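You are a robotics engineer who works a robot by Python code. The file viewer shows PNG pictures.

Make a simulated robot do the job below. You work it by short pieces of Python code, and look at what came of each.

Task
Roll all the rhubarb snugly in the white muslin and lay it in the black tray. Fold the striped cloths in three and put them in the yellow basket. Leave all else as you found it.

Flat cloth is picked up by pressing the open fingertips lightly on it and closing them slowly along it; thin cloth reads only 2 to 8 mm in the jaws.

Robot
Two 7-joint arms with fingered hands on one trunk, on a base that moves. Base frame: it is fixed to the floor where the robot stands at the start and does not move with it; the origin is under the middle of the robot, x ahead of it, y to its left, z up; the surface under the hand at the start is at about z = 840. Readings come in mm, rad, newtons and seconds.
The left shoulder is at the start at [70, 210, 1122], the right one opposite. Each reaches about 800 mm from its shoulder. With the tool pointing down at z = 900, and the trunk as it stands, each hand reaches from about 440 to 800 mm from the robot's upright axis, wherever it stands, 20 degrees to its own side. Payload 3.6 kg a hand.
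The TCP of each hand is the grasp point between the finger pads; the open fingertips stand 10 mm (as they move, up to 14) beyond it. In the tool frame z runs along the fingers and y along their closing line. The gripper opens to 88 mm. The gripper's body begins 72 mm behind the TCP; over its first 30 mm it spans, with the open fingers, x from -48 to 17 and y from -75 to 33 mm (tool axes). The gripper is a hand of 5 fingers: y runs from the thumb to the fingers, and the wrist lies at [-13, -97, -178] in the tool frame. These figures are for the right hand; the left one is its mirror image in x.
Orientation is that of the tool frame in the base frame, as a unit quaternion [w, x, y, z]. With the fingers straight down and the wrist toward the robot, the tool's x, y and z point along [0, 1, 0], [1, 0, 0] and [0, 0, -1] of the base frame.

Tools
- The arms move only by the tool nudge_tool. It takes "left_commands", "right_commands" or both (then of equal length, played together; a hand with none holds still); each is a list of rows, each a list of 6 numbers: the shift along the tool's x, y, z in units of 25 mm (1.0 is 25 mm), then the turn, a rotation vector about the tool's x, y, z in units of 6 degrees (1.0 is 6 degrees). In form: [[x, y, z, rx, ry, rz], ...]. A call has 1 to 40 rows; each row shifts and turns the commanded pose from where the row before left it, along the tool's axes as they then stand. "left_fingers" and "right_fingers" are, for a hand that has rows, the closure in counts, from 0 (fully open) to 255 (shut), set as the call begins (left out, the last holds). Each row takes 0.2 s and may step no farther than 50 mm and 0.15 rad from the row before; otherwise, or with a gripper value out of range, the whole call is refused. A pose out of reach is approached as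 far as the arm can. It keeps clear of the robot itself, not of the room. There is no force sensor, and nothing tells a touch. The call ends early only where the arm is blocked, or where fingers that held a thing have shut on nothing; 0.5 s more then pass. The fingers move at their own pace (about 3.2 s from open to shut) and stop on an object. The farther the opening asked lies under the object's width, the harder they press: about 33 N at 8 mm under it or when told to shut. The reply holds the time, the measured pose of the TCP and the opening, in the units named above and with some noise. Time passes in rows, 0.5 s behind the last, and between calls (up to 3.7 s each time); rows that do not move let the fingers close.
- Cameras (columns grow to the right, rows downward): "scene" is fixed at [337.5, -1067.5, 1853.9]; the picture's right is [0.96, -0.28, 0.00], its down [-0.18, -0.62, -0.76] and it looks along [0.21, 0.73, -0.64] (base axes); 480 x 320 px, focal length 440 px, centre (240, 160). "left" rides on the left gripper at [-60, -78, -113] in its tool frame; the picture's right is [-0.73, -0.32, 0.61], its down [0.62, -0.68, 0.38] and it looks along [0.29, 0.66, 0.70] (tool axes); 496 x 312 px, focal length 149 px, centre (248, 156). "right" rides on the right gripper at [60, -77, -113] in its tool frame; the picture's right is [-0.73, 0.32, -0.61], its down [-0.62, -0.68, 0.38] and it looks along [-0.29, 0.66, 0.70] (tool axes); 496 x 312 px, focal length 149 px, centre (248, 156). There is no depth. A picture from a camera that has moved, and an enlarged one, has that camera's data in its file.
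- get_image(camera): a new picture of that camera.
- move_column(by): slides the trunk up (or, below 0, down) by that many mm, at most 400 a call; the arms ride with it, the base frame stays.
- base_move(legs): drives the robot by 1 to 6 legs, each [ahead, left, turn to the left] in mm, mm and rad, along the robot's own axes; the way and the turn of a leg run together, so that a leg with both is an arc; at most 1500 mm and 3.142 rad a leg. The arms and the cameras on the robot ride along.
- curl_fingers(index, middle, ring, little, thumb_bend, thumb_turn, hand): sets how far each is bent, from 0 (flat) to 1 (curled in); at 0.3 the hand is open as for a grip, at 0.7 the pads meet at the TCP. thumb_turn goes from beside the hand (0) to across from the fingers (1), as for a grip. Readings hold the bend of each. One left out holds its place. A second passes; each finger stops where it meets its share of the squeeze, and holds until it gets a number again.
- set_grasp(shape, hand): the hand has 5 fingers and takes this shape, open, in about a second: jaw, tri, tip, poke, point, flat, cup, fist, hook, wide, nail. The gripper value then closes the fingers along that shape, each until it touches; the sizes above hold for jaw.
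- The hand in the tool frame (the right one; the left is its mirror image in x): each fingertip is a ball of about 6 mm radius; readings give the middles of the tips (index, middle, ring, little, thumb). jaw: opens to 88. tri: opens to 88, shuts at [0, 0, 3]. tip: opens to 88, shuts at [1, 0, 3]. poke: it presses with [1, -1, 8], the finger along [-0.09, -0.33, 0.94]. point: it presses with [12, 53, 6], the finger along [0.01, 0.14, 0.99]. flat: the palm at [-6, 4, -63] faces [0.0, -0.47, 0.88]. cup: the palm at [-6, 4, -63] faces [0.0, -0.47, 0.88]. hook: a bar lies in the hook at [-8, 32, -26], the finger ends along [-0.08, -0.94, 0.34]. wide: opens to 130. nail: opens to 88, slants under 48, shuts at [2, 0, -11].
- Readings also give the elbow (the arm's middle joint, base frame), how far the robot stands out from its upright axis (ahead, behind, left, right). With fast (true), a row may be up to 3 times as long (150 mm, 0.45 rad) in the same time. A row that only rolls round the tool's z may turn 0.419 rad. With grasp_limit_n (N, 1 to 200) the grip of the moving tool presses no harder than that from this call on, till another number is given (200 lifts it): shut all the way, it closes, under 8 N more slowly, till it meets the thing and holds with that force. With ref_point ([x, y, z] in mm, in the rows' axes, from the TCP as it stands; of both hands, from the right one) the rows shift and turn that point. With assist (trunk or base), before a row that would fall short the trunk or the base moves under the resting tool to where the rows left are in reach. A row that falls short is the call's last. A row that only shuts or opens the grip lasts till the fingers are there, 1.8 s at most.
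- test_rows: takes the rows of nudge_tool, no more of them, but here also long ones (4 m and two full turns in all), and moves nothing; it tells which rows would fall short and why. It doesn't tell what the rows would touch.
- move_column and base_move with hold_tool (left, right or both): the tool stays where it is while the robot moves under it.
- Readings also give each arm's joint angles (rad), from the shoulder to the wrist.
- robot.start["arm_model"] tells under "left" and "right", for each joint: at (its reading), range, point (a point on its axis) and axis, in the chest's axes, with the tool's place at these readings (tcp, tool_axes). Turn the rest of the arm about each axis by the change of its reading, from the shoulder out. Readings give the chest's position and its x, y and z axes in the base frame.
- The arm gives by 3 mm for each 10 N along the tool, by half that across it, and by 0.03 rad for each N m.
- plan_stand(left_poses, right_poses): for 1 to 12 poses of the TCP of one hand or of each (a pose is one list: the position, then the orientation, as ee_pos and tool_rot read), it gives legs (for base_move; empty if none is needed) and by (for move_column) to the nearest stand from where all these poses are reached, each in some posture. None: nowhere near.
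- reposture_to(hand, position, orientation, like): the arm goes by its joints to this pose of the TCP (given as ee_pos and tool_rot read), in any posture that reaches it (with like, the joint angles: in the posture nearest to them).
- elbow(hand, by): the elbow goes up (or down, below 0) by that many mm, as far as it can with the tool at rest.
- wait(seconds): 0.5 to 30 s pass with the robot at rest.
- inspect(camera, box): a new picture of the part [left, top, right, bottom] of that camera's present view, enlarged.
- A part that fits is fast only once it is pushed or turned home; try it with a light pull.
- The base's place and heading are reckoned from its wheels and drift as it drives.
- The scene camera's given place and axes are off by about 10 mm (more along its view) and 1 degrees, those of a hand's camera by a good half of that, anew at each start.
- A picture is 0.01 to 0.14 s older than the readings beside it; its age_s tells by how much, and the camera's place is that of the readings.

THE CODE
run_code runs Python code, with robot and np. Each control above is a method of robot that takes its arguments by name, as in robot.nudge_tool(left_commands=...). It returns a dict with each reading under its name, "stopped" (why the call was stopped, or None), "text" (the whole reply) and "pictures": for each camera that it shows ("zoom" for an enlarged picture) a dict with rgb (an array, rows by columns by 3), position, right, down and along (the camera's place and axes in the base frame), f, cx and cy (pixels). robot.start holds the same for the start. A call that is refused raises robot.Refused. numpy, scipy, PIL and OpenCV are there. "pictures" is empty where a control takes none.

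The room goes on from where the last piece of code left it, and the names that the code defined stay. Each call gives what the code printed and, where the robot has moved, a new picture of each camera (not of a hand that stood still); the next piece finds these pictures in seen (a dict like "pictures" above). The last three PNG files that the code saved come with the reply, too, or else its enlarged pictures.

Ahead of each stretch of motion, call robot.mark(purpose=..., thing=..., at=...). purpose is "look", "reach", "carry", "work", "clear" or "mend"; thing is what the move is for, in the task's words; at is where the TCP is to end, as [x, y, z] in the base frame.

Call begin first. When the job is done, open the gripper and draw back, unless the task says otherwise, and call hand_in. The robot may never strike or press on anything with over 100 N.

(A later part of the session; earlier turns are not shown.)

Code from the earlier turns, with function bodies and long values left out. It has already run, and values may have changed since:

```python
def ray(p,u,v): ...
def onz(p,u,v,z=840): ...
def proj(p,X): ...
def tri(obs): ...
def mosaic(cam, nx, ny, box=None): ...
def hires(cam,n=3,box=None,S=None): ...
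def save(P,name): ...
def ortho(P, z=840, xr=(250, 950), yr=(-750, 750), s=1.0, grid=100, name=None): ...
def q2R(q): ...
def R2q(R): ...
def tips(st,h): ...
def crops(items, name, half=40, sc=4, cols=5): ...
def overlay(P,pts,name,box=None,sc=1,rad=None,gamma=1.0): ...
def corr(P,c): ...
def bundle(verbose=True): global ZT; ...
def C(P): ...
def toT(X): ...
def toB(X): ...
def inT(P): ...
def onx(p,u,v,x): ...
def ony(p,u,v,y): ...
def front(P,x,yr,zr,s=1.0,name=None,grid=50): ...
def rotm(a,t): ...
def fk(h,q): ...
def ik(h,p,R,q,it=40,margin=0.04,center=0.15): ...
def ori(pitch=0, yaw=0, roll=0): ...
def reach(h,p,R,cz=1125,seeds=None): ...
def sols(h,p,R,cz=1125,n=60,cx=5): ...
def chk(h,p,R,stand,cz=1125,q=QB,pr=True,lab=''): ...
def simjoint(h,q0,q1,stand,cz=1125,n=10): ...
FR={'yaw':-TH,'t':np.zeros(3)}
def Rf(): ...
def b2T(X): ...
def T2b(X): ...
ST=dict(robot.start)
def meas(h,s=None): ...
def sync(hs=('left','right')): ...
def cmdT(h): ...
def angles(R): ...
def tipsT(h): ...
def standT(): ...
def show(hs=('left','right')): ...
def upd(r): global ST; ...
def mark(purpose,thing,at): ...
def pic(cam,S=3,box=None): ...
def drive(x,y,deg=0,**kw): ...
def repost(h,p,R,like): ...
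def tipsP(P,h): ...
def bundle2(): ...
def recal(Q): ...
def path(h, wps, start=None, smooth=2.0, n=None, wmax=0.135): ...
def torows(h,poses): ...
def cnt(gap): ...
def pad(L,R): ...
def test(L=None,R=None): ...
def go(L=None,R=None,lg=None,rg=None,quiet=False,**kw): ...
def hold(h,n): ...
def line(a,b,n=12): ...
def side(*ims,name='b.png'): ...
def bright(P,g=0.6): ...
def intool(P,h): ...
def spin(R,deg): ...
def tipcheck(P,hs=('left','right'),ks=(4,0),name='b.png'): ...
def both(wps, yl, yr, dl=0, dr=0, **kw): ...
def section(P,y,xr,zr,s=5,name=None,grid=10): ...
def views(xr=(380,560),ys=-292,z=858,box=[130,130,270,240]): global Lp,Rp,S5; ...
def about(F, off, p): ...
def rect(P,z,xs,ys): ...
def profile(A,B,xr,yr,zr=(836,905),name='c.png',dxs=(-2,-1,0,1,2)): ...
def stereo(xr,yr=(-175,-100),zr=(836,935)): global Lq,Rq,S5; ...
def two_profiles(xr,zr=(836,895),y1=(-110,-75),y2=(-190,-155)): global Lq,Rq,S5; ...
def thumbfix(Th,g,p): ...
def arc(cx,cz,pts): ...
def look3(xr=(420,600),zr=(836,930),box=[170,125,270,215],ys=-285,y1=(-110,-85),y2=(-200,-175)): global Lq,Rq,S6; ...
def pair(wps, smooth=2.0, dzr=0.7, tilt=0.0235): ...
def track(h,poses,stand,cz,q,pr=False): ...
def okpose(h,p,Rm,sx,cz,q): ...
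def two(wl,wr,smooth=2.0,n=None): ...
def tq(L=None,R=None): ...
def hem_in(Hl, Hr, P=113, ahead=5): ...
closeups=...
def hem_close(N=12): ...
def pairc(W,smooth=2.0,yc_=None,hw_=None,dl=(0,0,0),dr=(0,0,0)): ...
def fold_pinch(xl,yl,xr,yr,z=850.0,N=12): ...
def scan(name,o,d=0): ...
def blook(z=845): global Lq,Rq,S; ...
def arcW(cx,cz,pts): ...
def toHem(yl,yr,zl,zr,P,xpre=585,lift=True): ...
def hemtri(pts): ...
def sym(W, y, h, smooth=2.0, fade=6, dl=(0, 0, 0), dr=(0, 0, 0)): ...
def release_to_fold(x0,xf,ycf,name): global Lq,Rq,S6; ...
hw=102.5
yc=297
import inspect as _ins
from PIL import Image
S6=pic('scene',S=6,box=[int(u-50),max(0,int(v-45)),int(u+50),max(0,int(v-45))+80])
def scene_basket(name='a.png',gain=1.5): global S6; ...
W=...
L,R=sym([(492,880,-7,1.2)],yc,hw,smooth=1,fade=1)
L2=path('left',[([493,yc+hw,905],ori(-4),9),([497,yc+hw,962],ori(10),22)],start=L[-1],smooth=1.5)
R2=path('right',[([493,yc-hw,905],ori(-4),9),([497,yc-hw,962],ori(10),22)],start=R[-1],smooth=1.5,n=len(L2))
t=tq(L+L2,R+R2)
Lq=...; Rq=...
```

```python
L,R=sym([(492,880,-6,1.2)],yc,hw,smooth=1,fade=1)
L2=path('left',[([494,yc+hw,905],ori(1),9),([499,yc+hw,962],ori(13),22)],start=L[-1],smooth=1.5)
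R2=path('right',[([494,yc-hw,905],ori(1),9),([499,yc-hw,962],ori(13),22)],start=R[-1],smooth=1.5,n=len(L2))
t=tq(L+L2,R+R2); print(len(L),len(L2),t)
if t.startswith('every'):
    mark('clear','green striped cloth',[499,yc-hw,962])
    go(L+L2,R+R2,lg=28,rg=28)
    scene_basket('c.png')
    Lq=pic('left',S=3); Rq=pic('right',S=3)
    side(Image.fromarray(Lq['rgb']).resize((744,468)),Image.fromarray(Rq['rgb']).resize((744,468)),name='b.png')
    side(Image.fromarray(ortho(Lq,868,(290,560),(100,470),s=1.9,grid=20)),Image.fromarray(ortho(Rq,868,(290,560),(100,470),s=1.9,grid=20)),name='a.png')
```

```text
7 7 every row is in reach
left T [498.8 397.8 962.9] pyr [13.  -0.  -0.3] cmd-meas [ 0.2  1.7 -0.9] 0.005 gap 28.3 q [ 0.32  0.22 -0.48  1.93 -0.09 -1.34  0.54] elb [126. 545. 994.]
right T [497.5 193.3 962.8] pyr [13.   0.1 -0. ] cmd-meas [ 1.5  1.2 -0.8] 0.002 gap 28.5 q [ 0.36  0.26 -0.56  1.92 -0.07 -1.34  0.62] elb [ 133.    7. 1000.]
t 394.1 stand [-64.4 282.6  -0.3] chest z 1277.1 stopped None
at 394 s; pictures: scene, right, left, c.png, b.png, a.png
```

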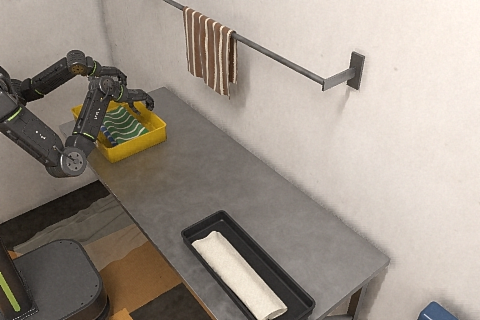

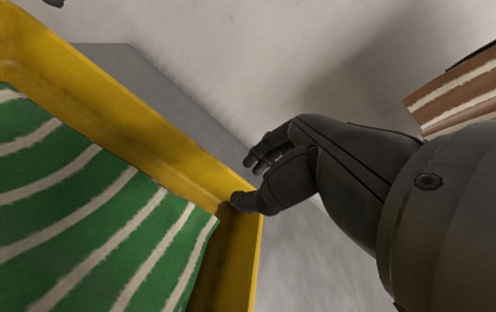

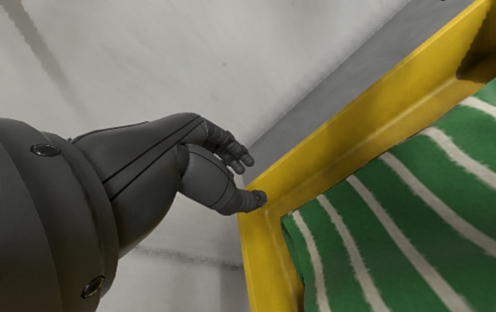

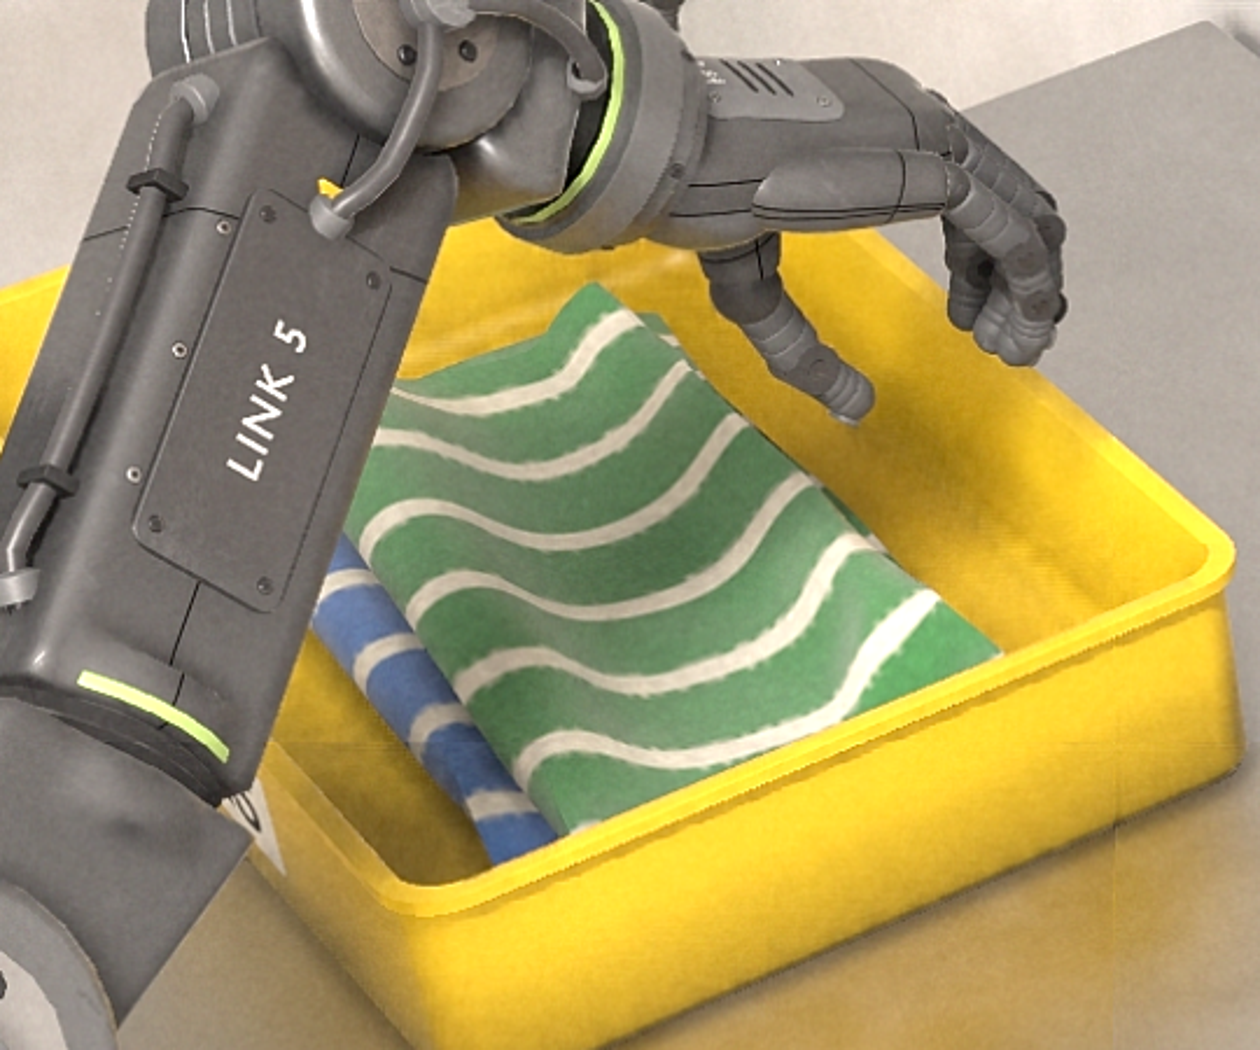

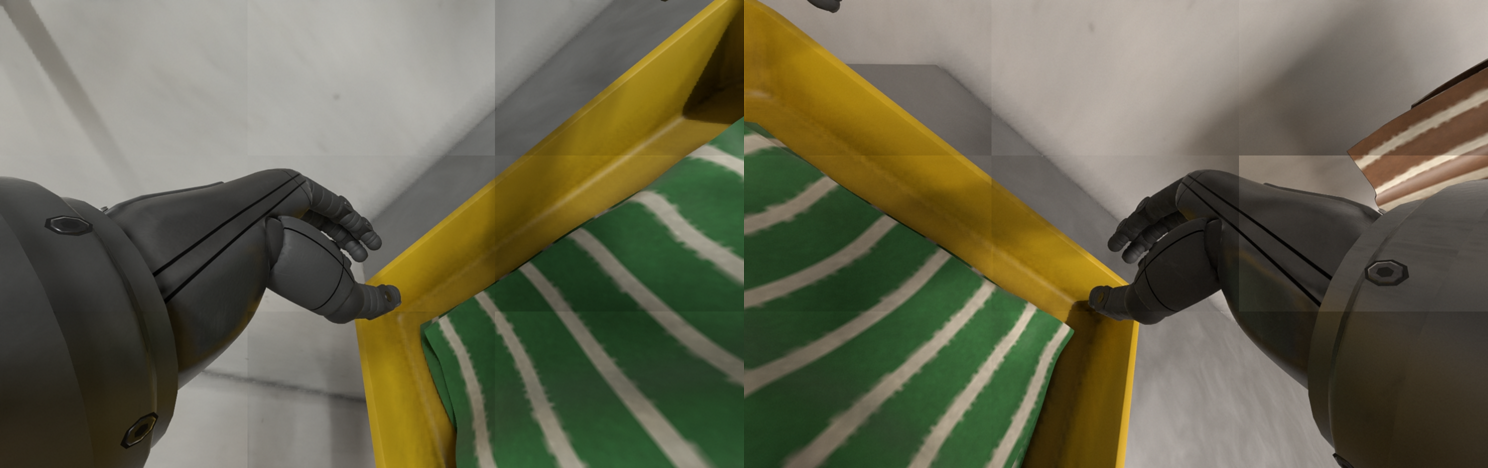

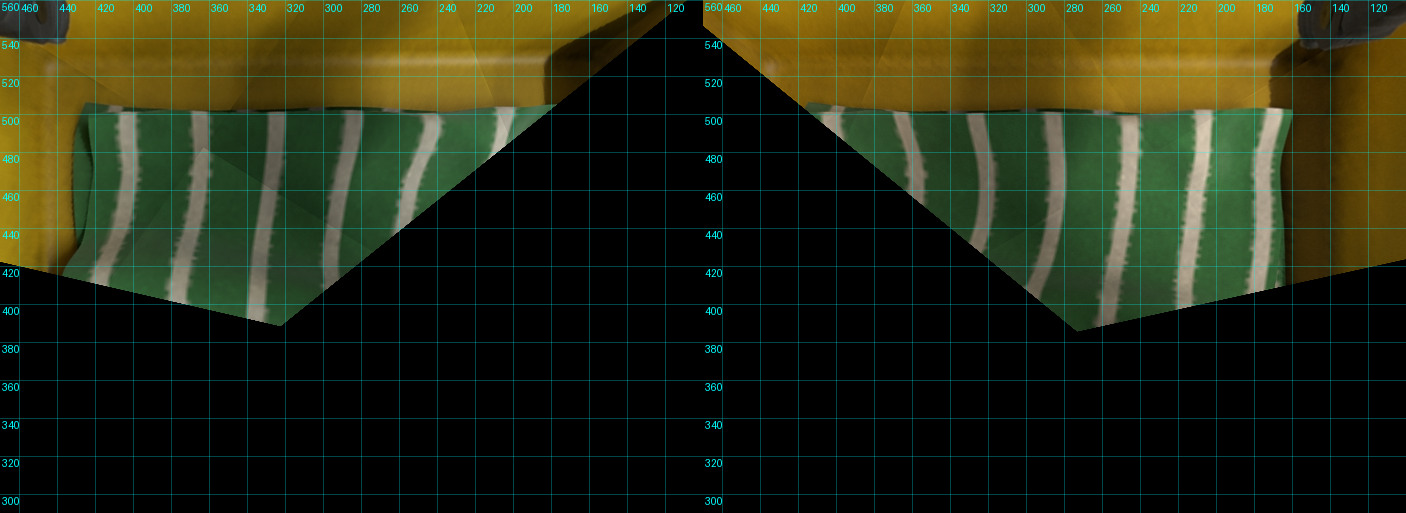

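```python
profile(Lq,Rq,(385,515),(270,325),(838,905),name='b.png',dxs=(-1,0,1))
Sb=pic('scene',S=6,box=[170,0,250,105]); Image.fromarray(Sb['rgb']).resize((800,1050),Image.BICUBIC).save('a.png')
print(Sb['rgb'].shape)
```

```text
max corr 0.96248114
(630, 480, 3)
at 394 s; pictures: b.png, a.png
```

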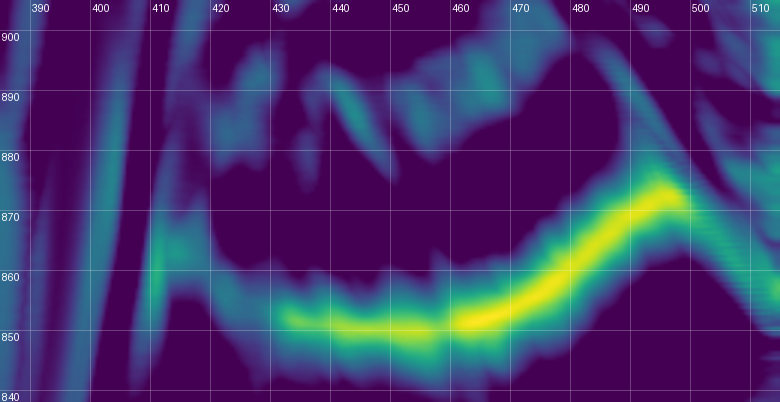

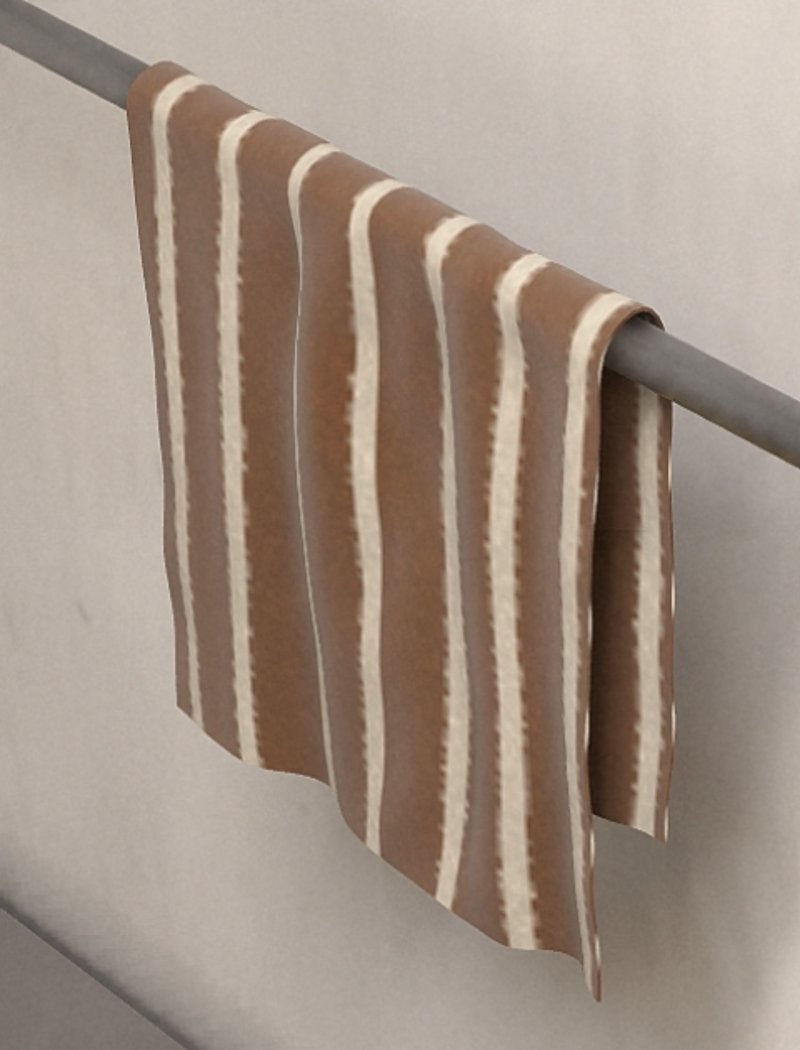

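```python
sync()
ys=standT()[1]
wl=[([520,ys+108,1020],ori(40),32),([542,ys+105,1090],ori(78),32),([554,ys+103.5,1136],ori(113),28)]
wr=[([520,ys-98,1020],ori(40),32),([542,ys-102,1090],ori(78),32),([554,ys-103.5,1136],ori(113),28)]
L,R=two(wl,wr,smooth=2.5)
t=tq(L,R); print(len(L),t)
if t.startswith('every'):
    mark('reach','brown striped cloth on the rail',[580,-150,1136])
    go(L,R,lg=44,rg=44)
    drive(-43,-42)
    FR['t']=np.array([2.0,-2.0,0]); sync(); show()
    Lq=pic('left',S=3); Rq=pic('right',S=3)
    Image.fromarray(Lq['rgb']).save('a.png'); Image.fromarray(Rq['rgb']).save('b.png')
    S6=pic('scene',S=6,box=[150,30,260,130]); Image.fromarray(S6['rgb']).resize((1320,1200),Image.BICUBIC).save('c.png')
```

```text
16 every row is in reach
left T [ 553.7  385.3 1135.9] pyr [113.3   0.1   0.1] cmd-meas [0.3 0.8 0.1] 0.007 gap 43.5 q [ 0.53  0.26 -0.81  1.29 -2.29 -1.23  2.45] elb [ 174.  551. 1022.]
right T [ 554.1  179.3 1136.3] pyr [113.2  -0.1  -0.1] cmd-meas [-0.1 -0.2 -0.3] 0.004 gap 43.2 q [ 0.52  0.3  -0.81  1.29 -2.26 -1.24  2.48] elb [ 172.    1. 1023.]
t 397.8 stand [-64.4 282.6  -0.3] chest z 1276.9 stopped None
left T [ 569.4   62.8 1136.2] pyr [113.2   1.1   0.3] cmd-meas [0. 0. 0.] 0.000 gap 43.5 q [ 0.52  0.3  -0.79  1.3  -2.27 -1.24  2.48] elb [ 182.  237. 1022.]
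right T [ 573.4 -143.5 1135.5] pyr [113.2   0.8   0.1] cmd-meas [0. 0. 0.] 0.000 gap 43.2 q [ 0.54  0.26 -0.83  1.27 -2.28 -1.23  2.44] elb [ 198. -311. 1023.]
t 400.8 stand [-45.4 -50.8   0.9] chest z 1277.5 stopped None
at 401 s; pictures: scene, right, left, a.png, b.png, c.png
```

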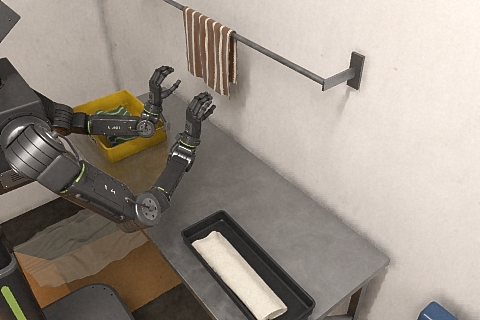

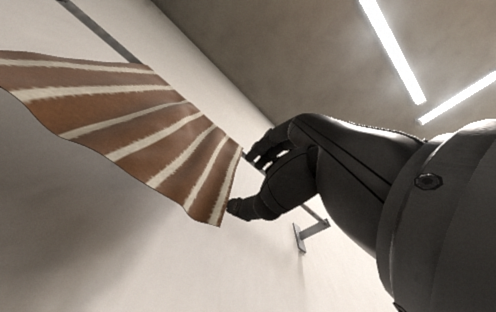

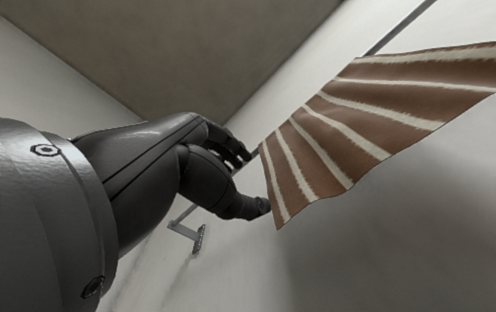

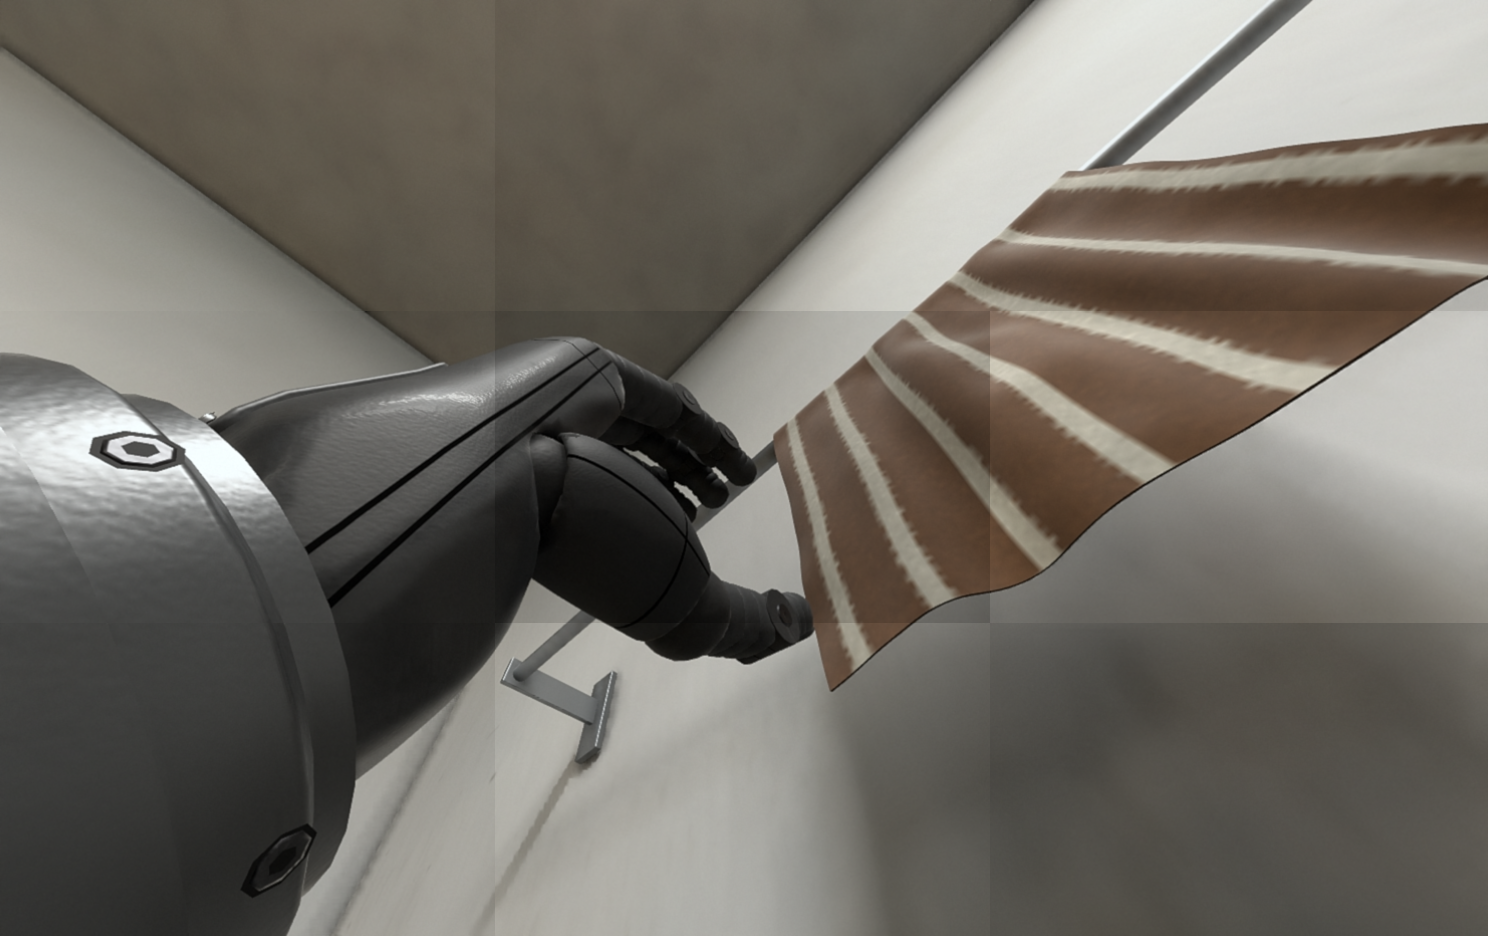

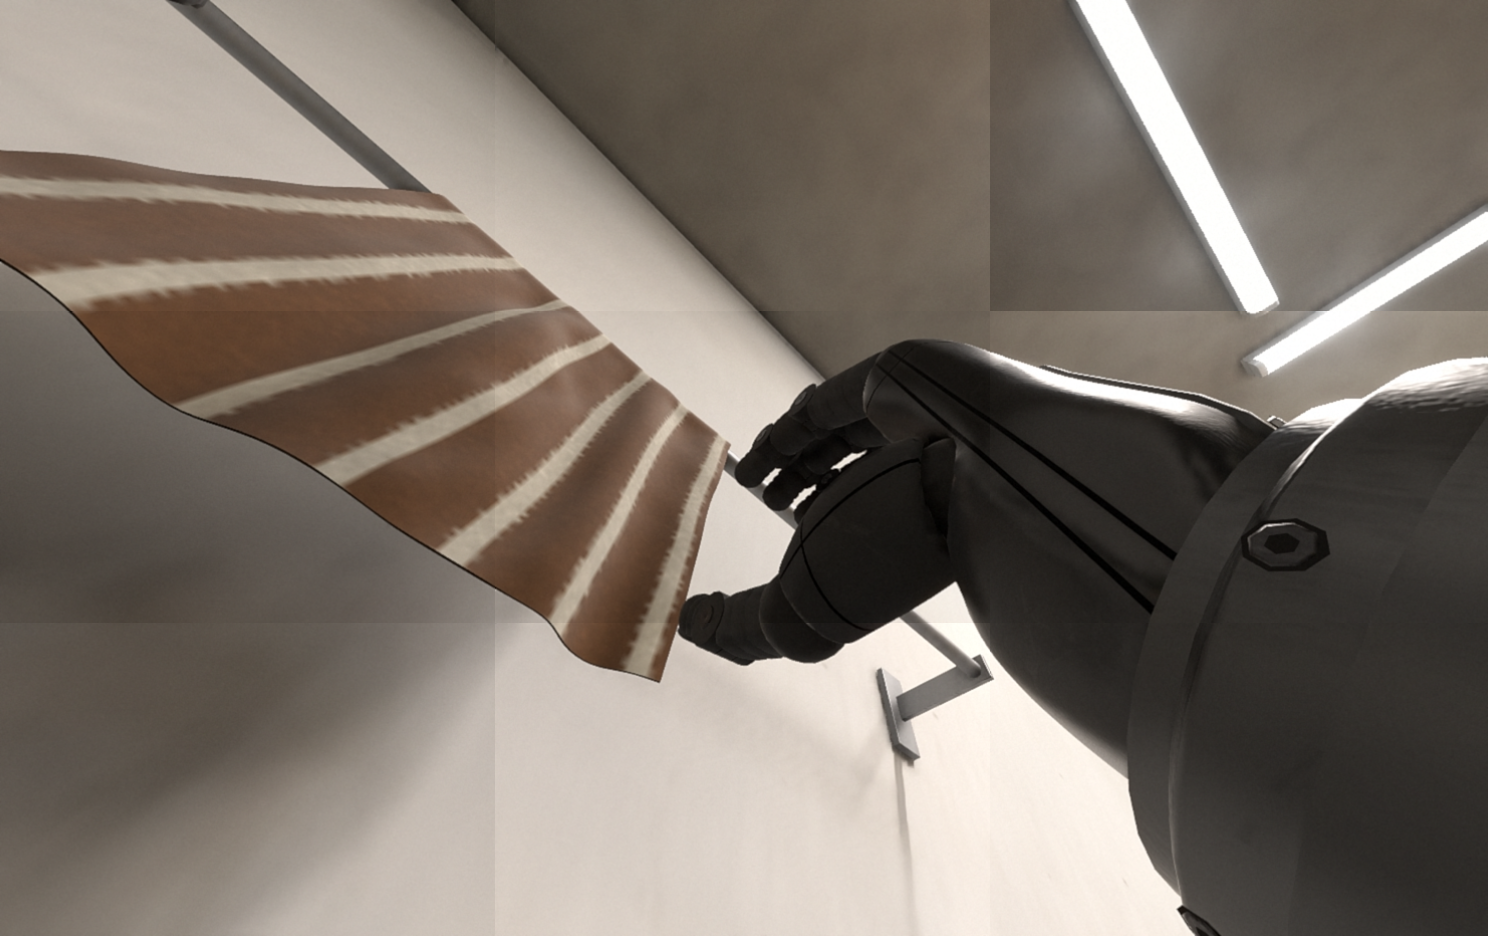

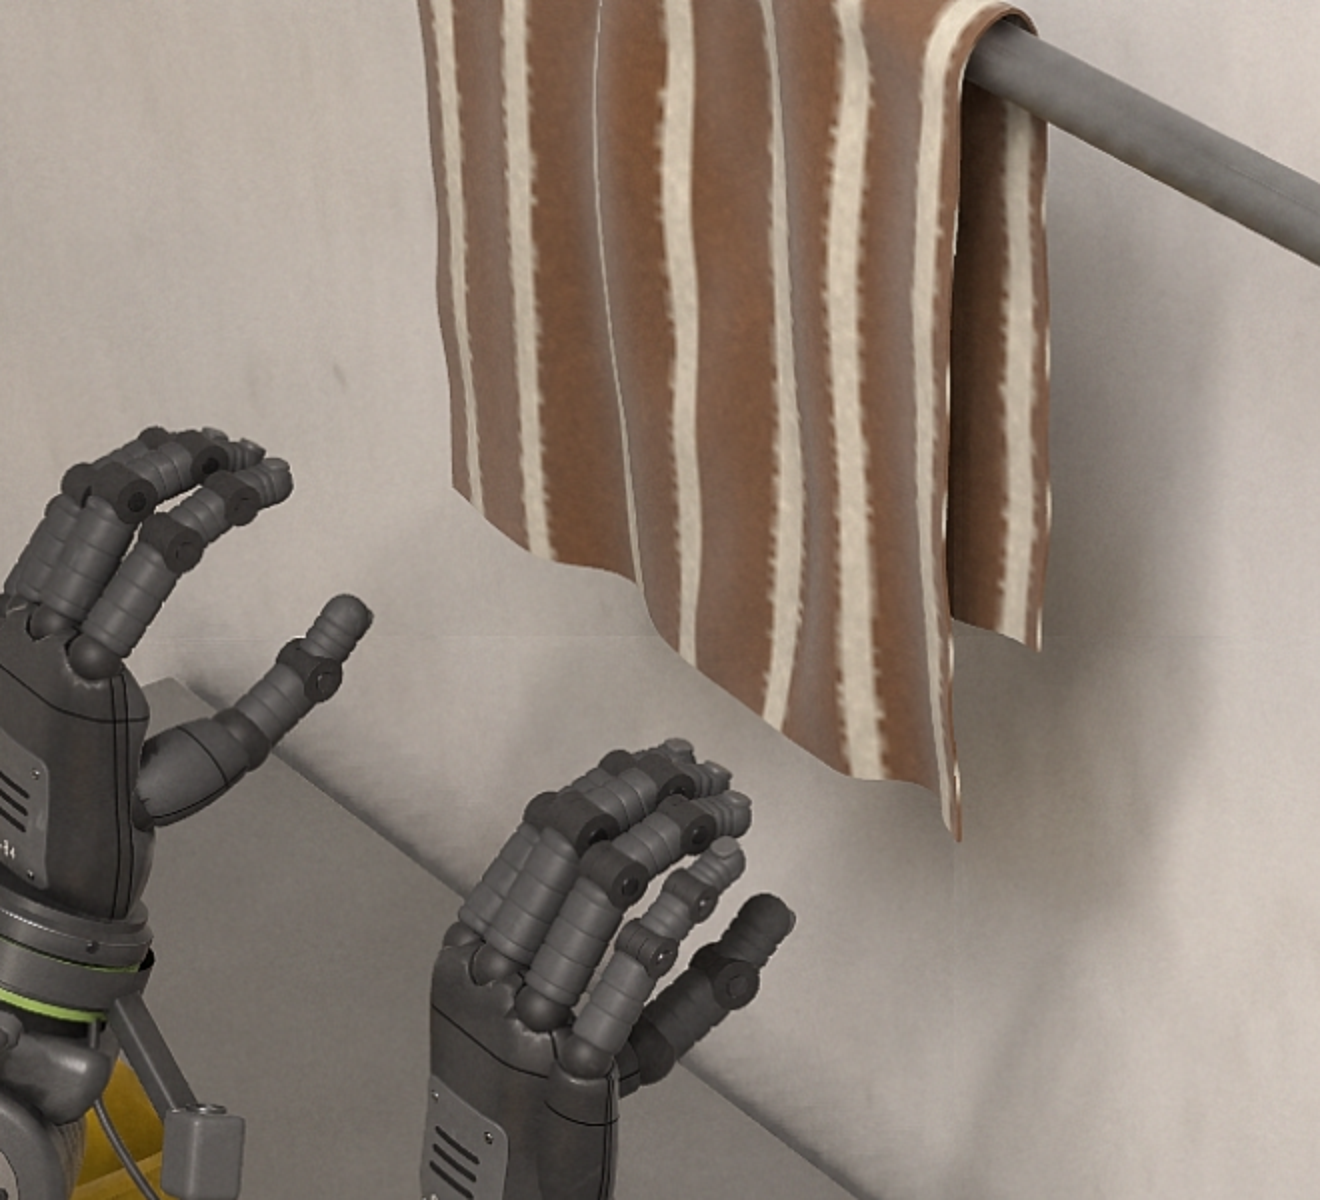

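```python
s=S6['rgb'].shape[1]/1320
def sp(u,v): return (S6,u*s,v*s)
pts={'cL':[(Lq,832,691),sp(453,487)],
 's1':[(Lq,862,665),sp(477,509)],
 's2':[(Lq,941,603),(Rq,50,290),sp(542,556)],
 's3':[(Lq,1052,557),(Rq,188,412),sp(640,587)],
 's4':[(Lq,1160,474),(Rq,331,476),sp(688,661)],
 's5':[(Lq,1317,382),(Rq,452,559),sp(773,724)],
 's6':[(Lq,1486,274),(Rq,556,626),sp(865,779)],
 's7':[(Rq,637,674),sp(948,828)],
 'cR':[(Rq,661,682),sp(960,841)]}
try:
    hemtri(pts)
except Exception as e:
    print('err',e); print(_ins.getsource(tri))
tipcheck(S6,ks=(4,0))
print(tipsT('left').round(1).tolist()); print(tipsT('right').round(1).tolist())
for h,uv in (('left',(348,615)),('right',(772,915))):
    print(h,(proj(S6,tipsT(h)[[4]])/s).round(0),uv)
```

```text
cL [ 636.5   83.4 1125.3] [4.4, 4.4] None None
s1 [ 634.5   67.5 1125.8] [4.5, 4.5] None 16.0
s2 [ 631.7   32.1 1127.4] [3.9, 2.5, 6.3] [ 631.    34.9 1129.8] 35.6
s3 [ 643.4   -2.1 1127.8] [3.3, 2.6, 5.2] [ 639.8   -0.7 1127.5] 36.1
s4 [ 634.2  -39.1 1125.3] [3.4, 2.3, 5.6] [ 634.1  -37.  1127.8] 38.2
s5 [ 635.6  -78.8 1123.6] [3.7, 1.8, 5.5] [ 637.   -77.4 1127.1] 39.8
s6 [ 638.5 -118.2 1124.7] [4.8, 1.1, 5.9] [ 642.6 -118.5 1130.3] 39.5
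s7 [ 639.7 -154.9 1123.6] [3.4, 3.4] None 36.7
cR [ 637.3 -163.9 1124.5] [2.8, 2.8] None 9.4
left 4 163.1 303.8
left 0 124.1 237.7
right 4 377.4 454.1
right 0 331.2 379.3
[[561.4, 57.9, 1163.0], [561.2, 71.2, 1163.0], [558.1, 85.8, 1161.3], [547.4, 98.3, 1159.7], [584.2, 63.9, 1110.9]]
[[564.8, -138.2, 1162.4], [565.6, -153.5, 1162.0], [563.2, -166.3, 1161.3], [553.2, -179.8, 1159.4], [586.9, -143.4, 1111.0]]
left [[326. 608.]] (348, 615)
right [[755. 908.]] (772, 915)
at 401 s; pictures: b.png
```

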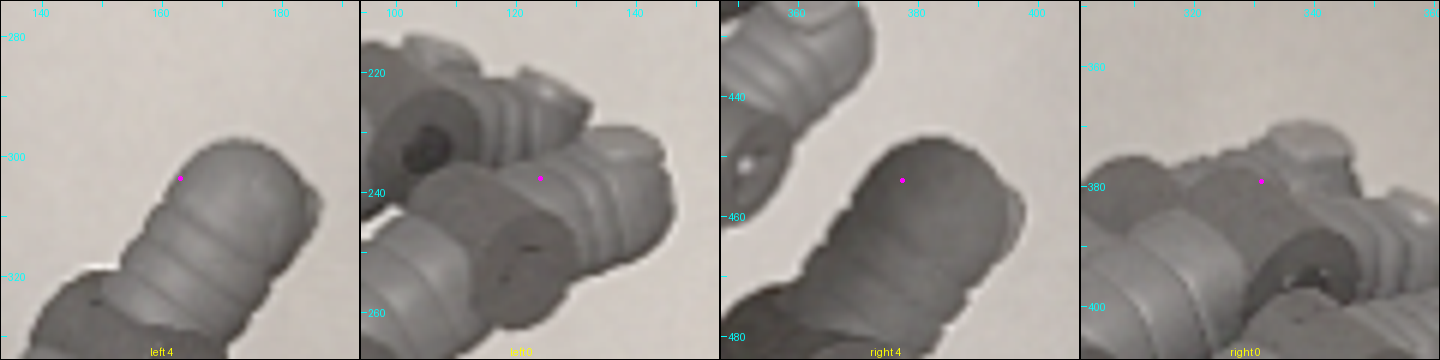

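```python
from scipy.optimize import least_squares
obs=[(tipsT('left')[4],(173.5,307.5)),(tipsT('right')[4],(383.5,457.5)),(tipsT('left')[0],(135.5,240.5))]
f=lambda d: np.concatenate([proj(S6,p+[d[0],d[1],0])-np.array(uv) for p,uv in obs])
r=least_squares(f,[0,0]); print(r.x,r.fun.round(1))
dt=np.array([r.x[0],r.x[1],0]); FR['t']=FR['t']+dt; print(FR)
for Q in (Lq,Rq): Q['position']=Q['position']+dt
sync(); show(); hemtri(pts)
```

```text
[ 2.07208322 -6.04069341] [-1.7 -0.8  3.8  0.1 -2.5  0.1]
{'yaw': np.float64(-0.3687561642602626), 't': array([ 4.07208322, -8.04069341,  0.        ])}
left T [ 571.5   56.8 1136.2] pyr [113.2   1.1   0.3] cmd-meas [0. 0. 0.] 0.000 gap 43.5 q [ 0.52  0.3  -0.79  1.3  -2.27 -1.24  2.48] elb [ 184.  231. 1022.]
right T [ 575.5 -149.5 1135.5] pyr [113.2   0.8   0.1] cmd-meas [0. 0. 0.] 0.000 gap 43.2 q [ 0.54  0.26 -0.83  1.27 -2.28 -1.23  2.44] elb [ 200. -317. 1023.]
t 400.8 stand [-43.3 -56.8   0.9] chest z 1277.5 stopped None
cL [ 636.6   78.8 1126.1] [1.8, 1.8] None None
s1 [ 634.4   62.9 1126.5] [1.9, 1.9] None 16.1
s2 [ 632.3   27.1 1127.8] [2.1, 0.7, 2.8] [ 633.1   28.9 1129.8] 35.9
s3 [ 643.6   -7.1 1128. ] [1.9, 1.2, 1.8] [ 641.9   -6.7 1127.5] 36.0
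s4 [ 634.3  -43.9 1125.3] [2.0, 0.4, 2.3] [ 636.1  -43.  1127.8] 38.1
s5 [ 635.4  -83.2 1123.3] [2.6, 0.5, 2.4] [ 639.1  -83.4 1127.1] 39.4
s6 [ 638.  -122.  1124.1] [3.9, 0.9, 3.1] [ 644.6 -124.5 1130.3] 38.9
s7 [ 638.9 -158.2 1123.4] [1.1, 1.1] None 36.2
cR [ 636.5 -167.1 1124.2] [0.6, 0.6] None 9.2
at 401 s; pictures: none, as the robot has not moved
```

```python
Hl=np.array([634.5,58.5,1124.5]); Hr=np.array([641,-146.5,1122])
L,R=hem_in(Hl,Hr)
t=tq(L,R); print(len(L),t)
if t.startswith('every'):
    mark('reach','brown striped cloth: its front hem',Hr+[5,0,17])
    go(L,R)
    closeups()
    S6=pic('scene',S=6,box=[165,50,255,125]); Image.fromarray(S6['rgb']).resize((1260,1050),Image.BICUBIC).save('c.png')
```

```text
6 every row is in reach
left T [ 637.4   62.9 1142.6] pyr [113.2   0.5   0.1] cmd-meas [ 2.1 -4.4 -1.1] 0.009 gap 43.5 q [ 0.73  0.19 -0.83  0.92 -2.27 -1.29  2.66] elb [ 237.  197. 1058.]
right T [ 645.7 -142.7 1140.6] pyr [113.2   1.    0.1] cmd-meas [ 0.3 -3.8 -1.6] 0.017 gap 43.2 q [ 0.76  0.12 -0.85  0.85 -2.28 -1.31  2.61] elb [ 255. -274. 1063.]
t 402.4 stand [-42.3 -56.2   1.2] chest z 1277.2 stopped None
at 403 s; pictures: scene, right, left, b.png, c.png
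```

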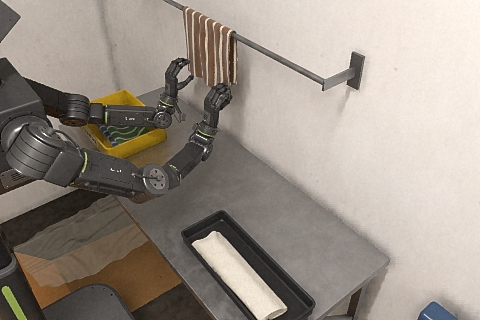

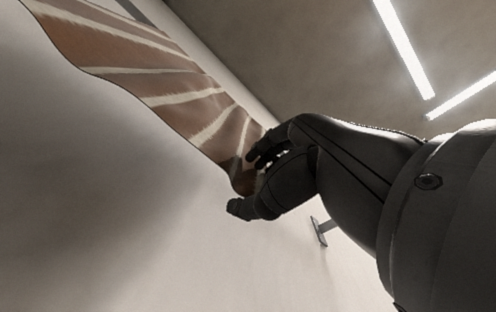

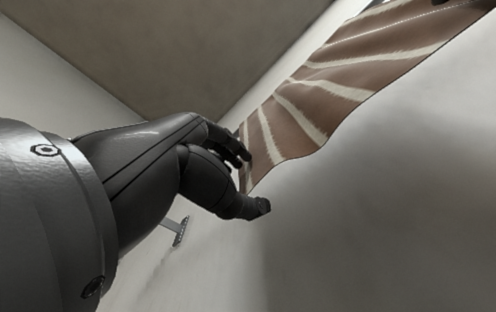

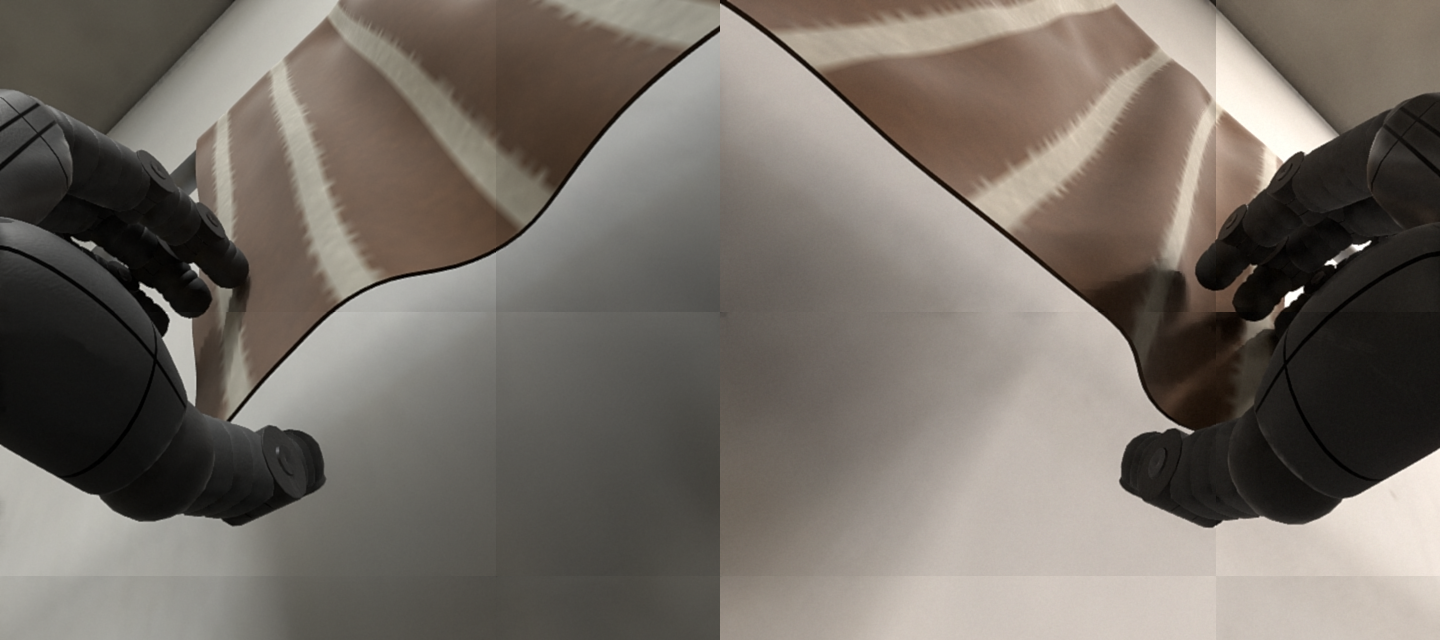

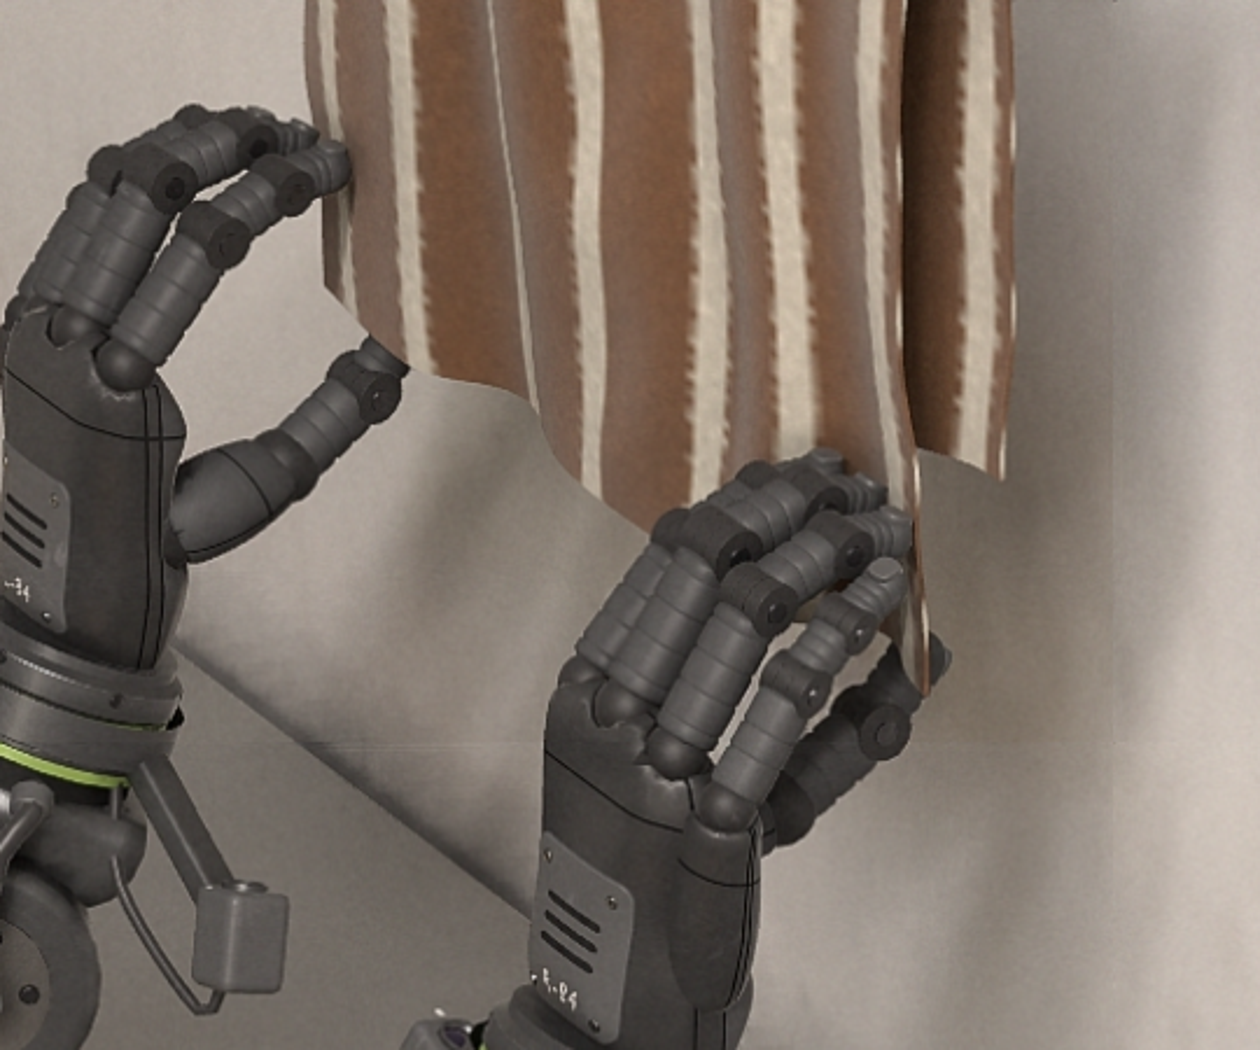

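```python
pl,Rl=cmdT('left'); pr,Rr=cmdT('right')
L=path('left',[(pl+[-8,-3,5],None,1.6),('hold',3)],smooth=1); R=path('right',[(pr+[-9,-3,5],None,1.6),('hold',3)],smooth=1)
mark('reach','brown striped cloth: pinch the hem',pr+[-9,-3,5])
go(L,R,lg=0,rg=0,grasp_limit_n=12)
print(ST['left_fingertips'],ST['right_fingertips'])
closeups()
S6=pic('scene',S=6,box=[165,50,255,125]); Image.fromarray(S6['rgb']).resize((1260,1050),Image.BICUBIC).save('c.png')
```

```text
left T [ 630.6   57.8 1147.6] pyr [113.1   0.6   0.1] cmd-meas [ 0.9 -2.3 -1.1] 0.011 gap 0.0 q [ 0.7   0.2  -0.82  0.99 -2.26 -1.27  2.62] elb [ 231.  201. 1053.]
right T [ 636.2 -146.6 1145.6] pyr [113.2   0.8   0.1] cmd-meas [ 0.8 -2.9 -1.6] 0.014 gap 0.0 q [ 0.72  0.16 -0.84  0.96 -2.26 -1.28  2.57] elb [ 247. -287. 1055.]
t 408.2 stand [-42.3 -56.    1.2] chest z 1277.2 stopped None
[[-3.3, 1.6, 2.4], [9.5, 3.5, 4.6], [23.3, -1.0, 0.0], [35.8, 0.1, -10.1], [4.4, -5.5, 3.2]] [[9.7, 5.8, 3.8], [-11.0, 1.5, 5.7], [-22.5, -2.2, 0.9], [-35.9, 0.5, -10.3], [0.5, -2.3, 2.9]]
at 408 s; pictures: scene, right, left, b.png, c.png
```

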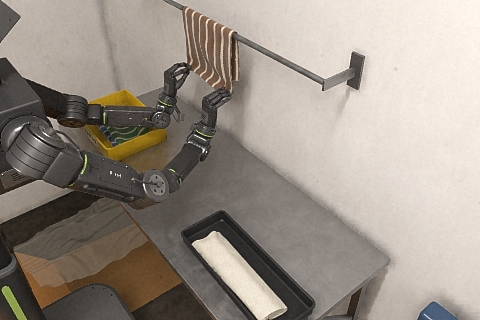

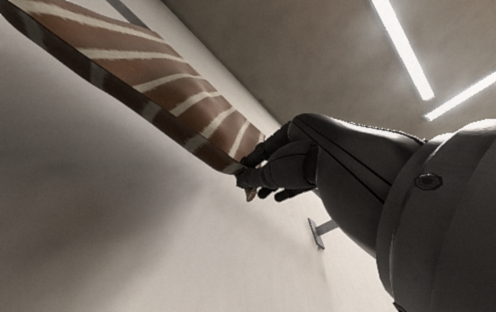

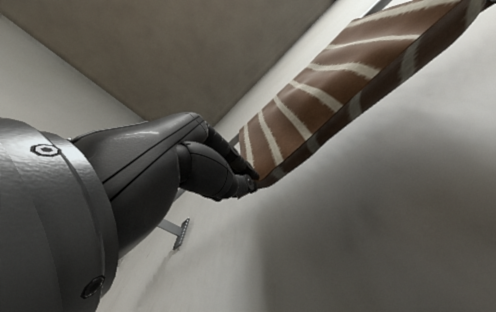

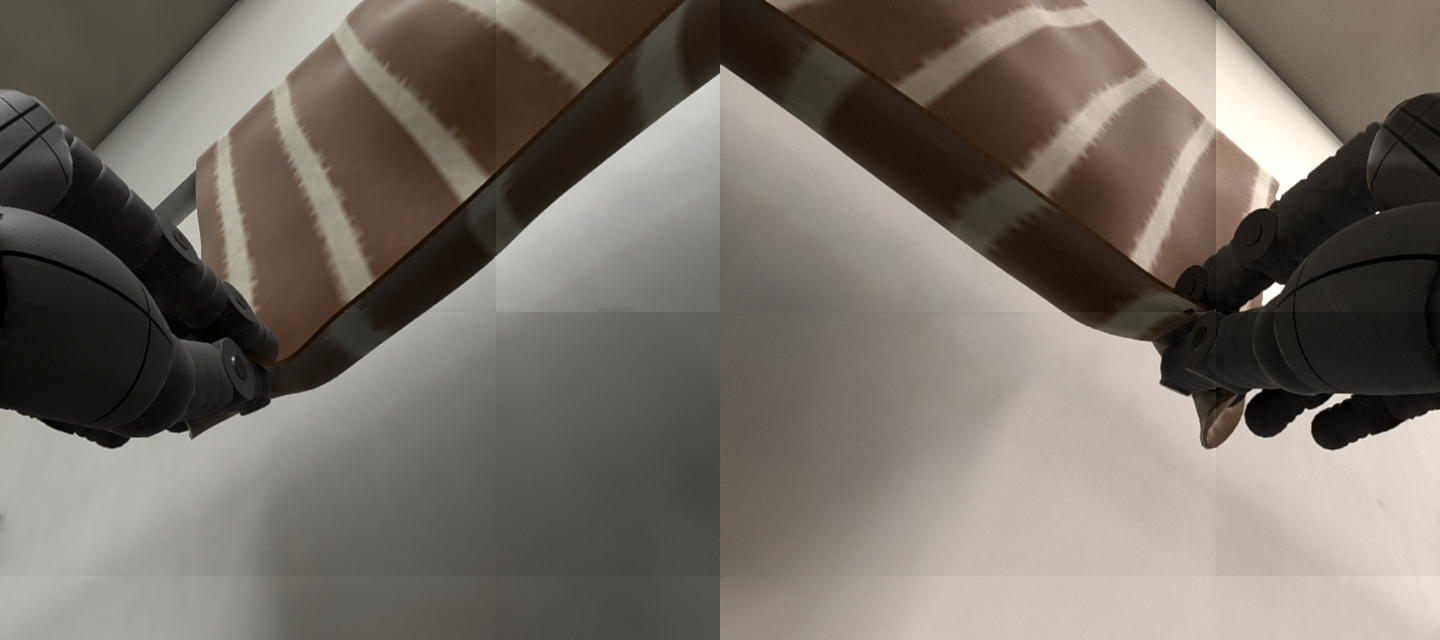

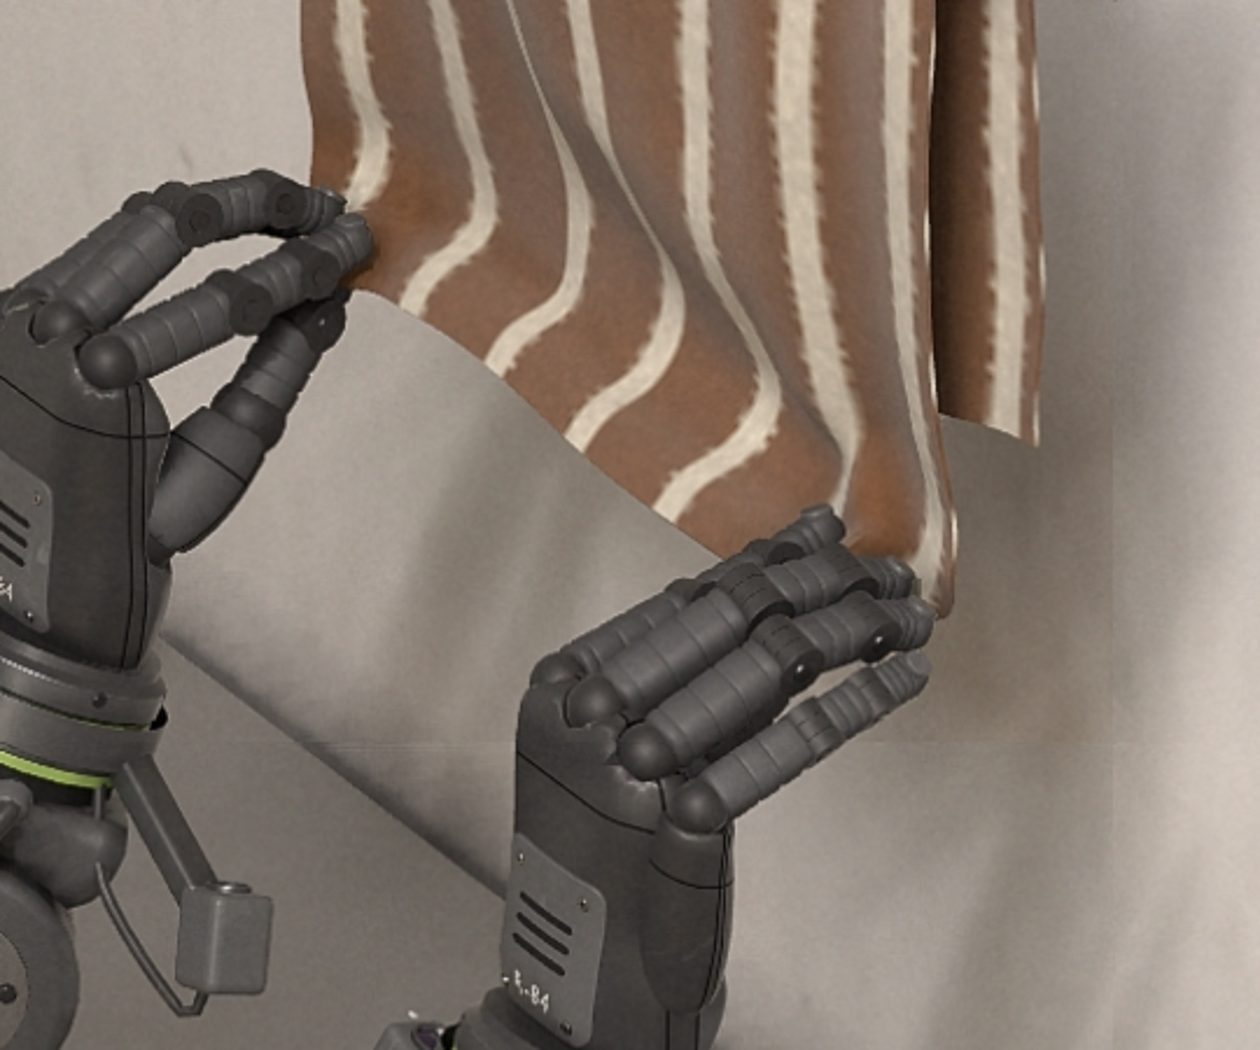

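```python
yb=(cmdT('left')[0][1]+cmdT('right')[0][1])/2; print(yb)
L,R=sym([(595,1170,110,20),(530,1290,104,36),(465,1440,100,38),(400,1572,98,32)],yb,104,smooth=2.5)
t=tq(L,R); print(len(L),t)
if t.startswith('every'):
    mark('carry','brown striped cloth: off the rail',[400,yb-104,1572])
    go(L,R)
    S0=pic('scene',S=3,box=[60,0,300,160]); Image.fromarray(S0['rgb']).resize((1200,800),Image.BICUBIC).save('c.png')
    closeups()
```

```text
-46.99999999999997
18 every row is in reach
left T [ 398.6   55.4 1572. ] pyr [98.5  0.1  0.1] cmd-meas [ 1.4  1.6 -0. ] 0.009 gap 0.0 q [ 1.27  0.24 -0.44  2.4  -0.29 -1.3   0.51] elb [ 313.  223. 1208.]
right T [ 398.7 -152.1 1573.4] pyr [98.4  0.7  0. ] cmd-meas [ 1.3  1.1 -1.4] 0.015 gap 0.0 q [ 1.31  0.12 -0.52  2.35 -0.4  -1.34  0.45] elb [ 332. -281. 1217.]
t 412.5 stand [-42.4 -55.7   1. ] chest z 1277.4 stopped None
at 416 s; pictures: scene, right, left, c.png, b.png
```

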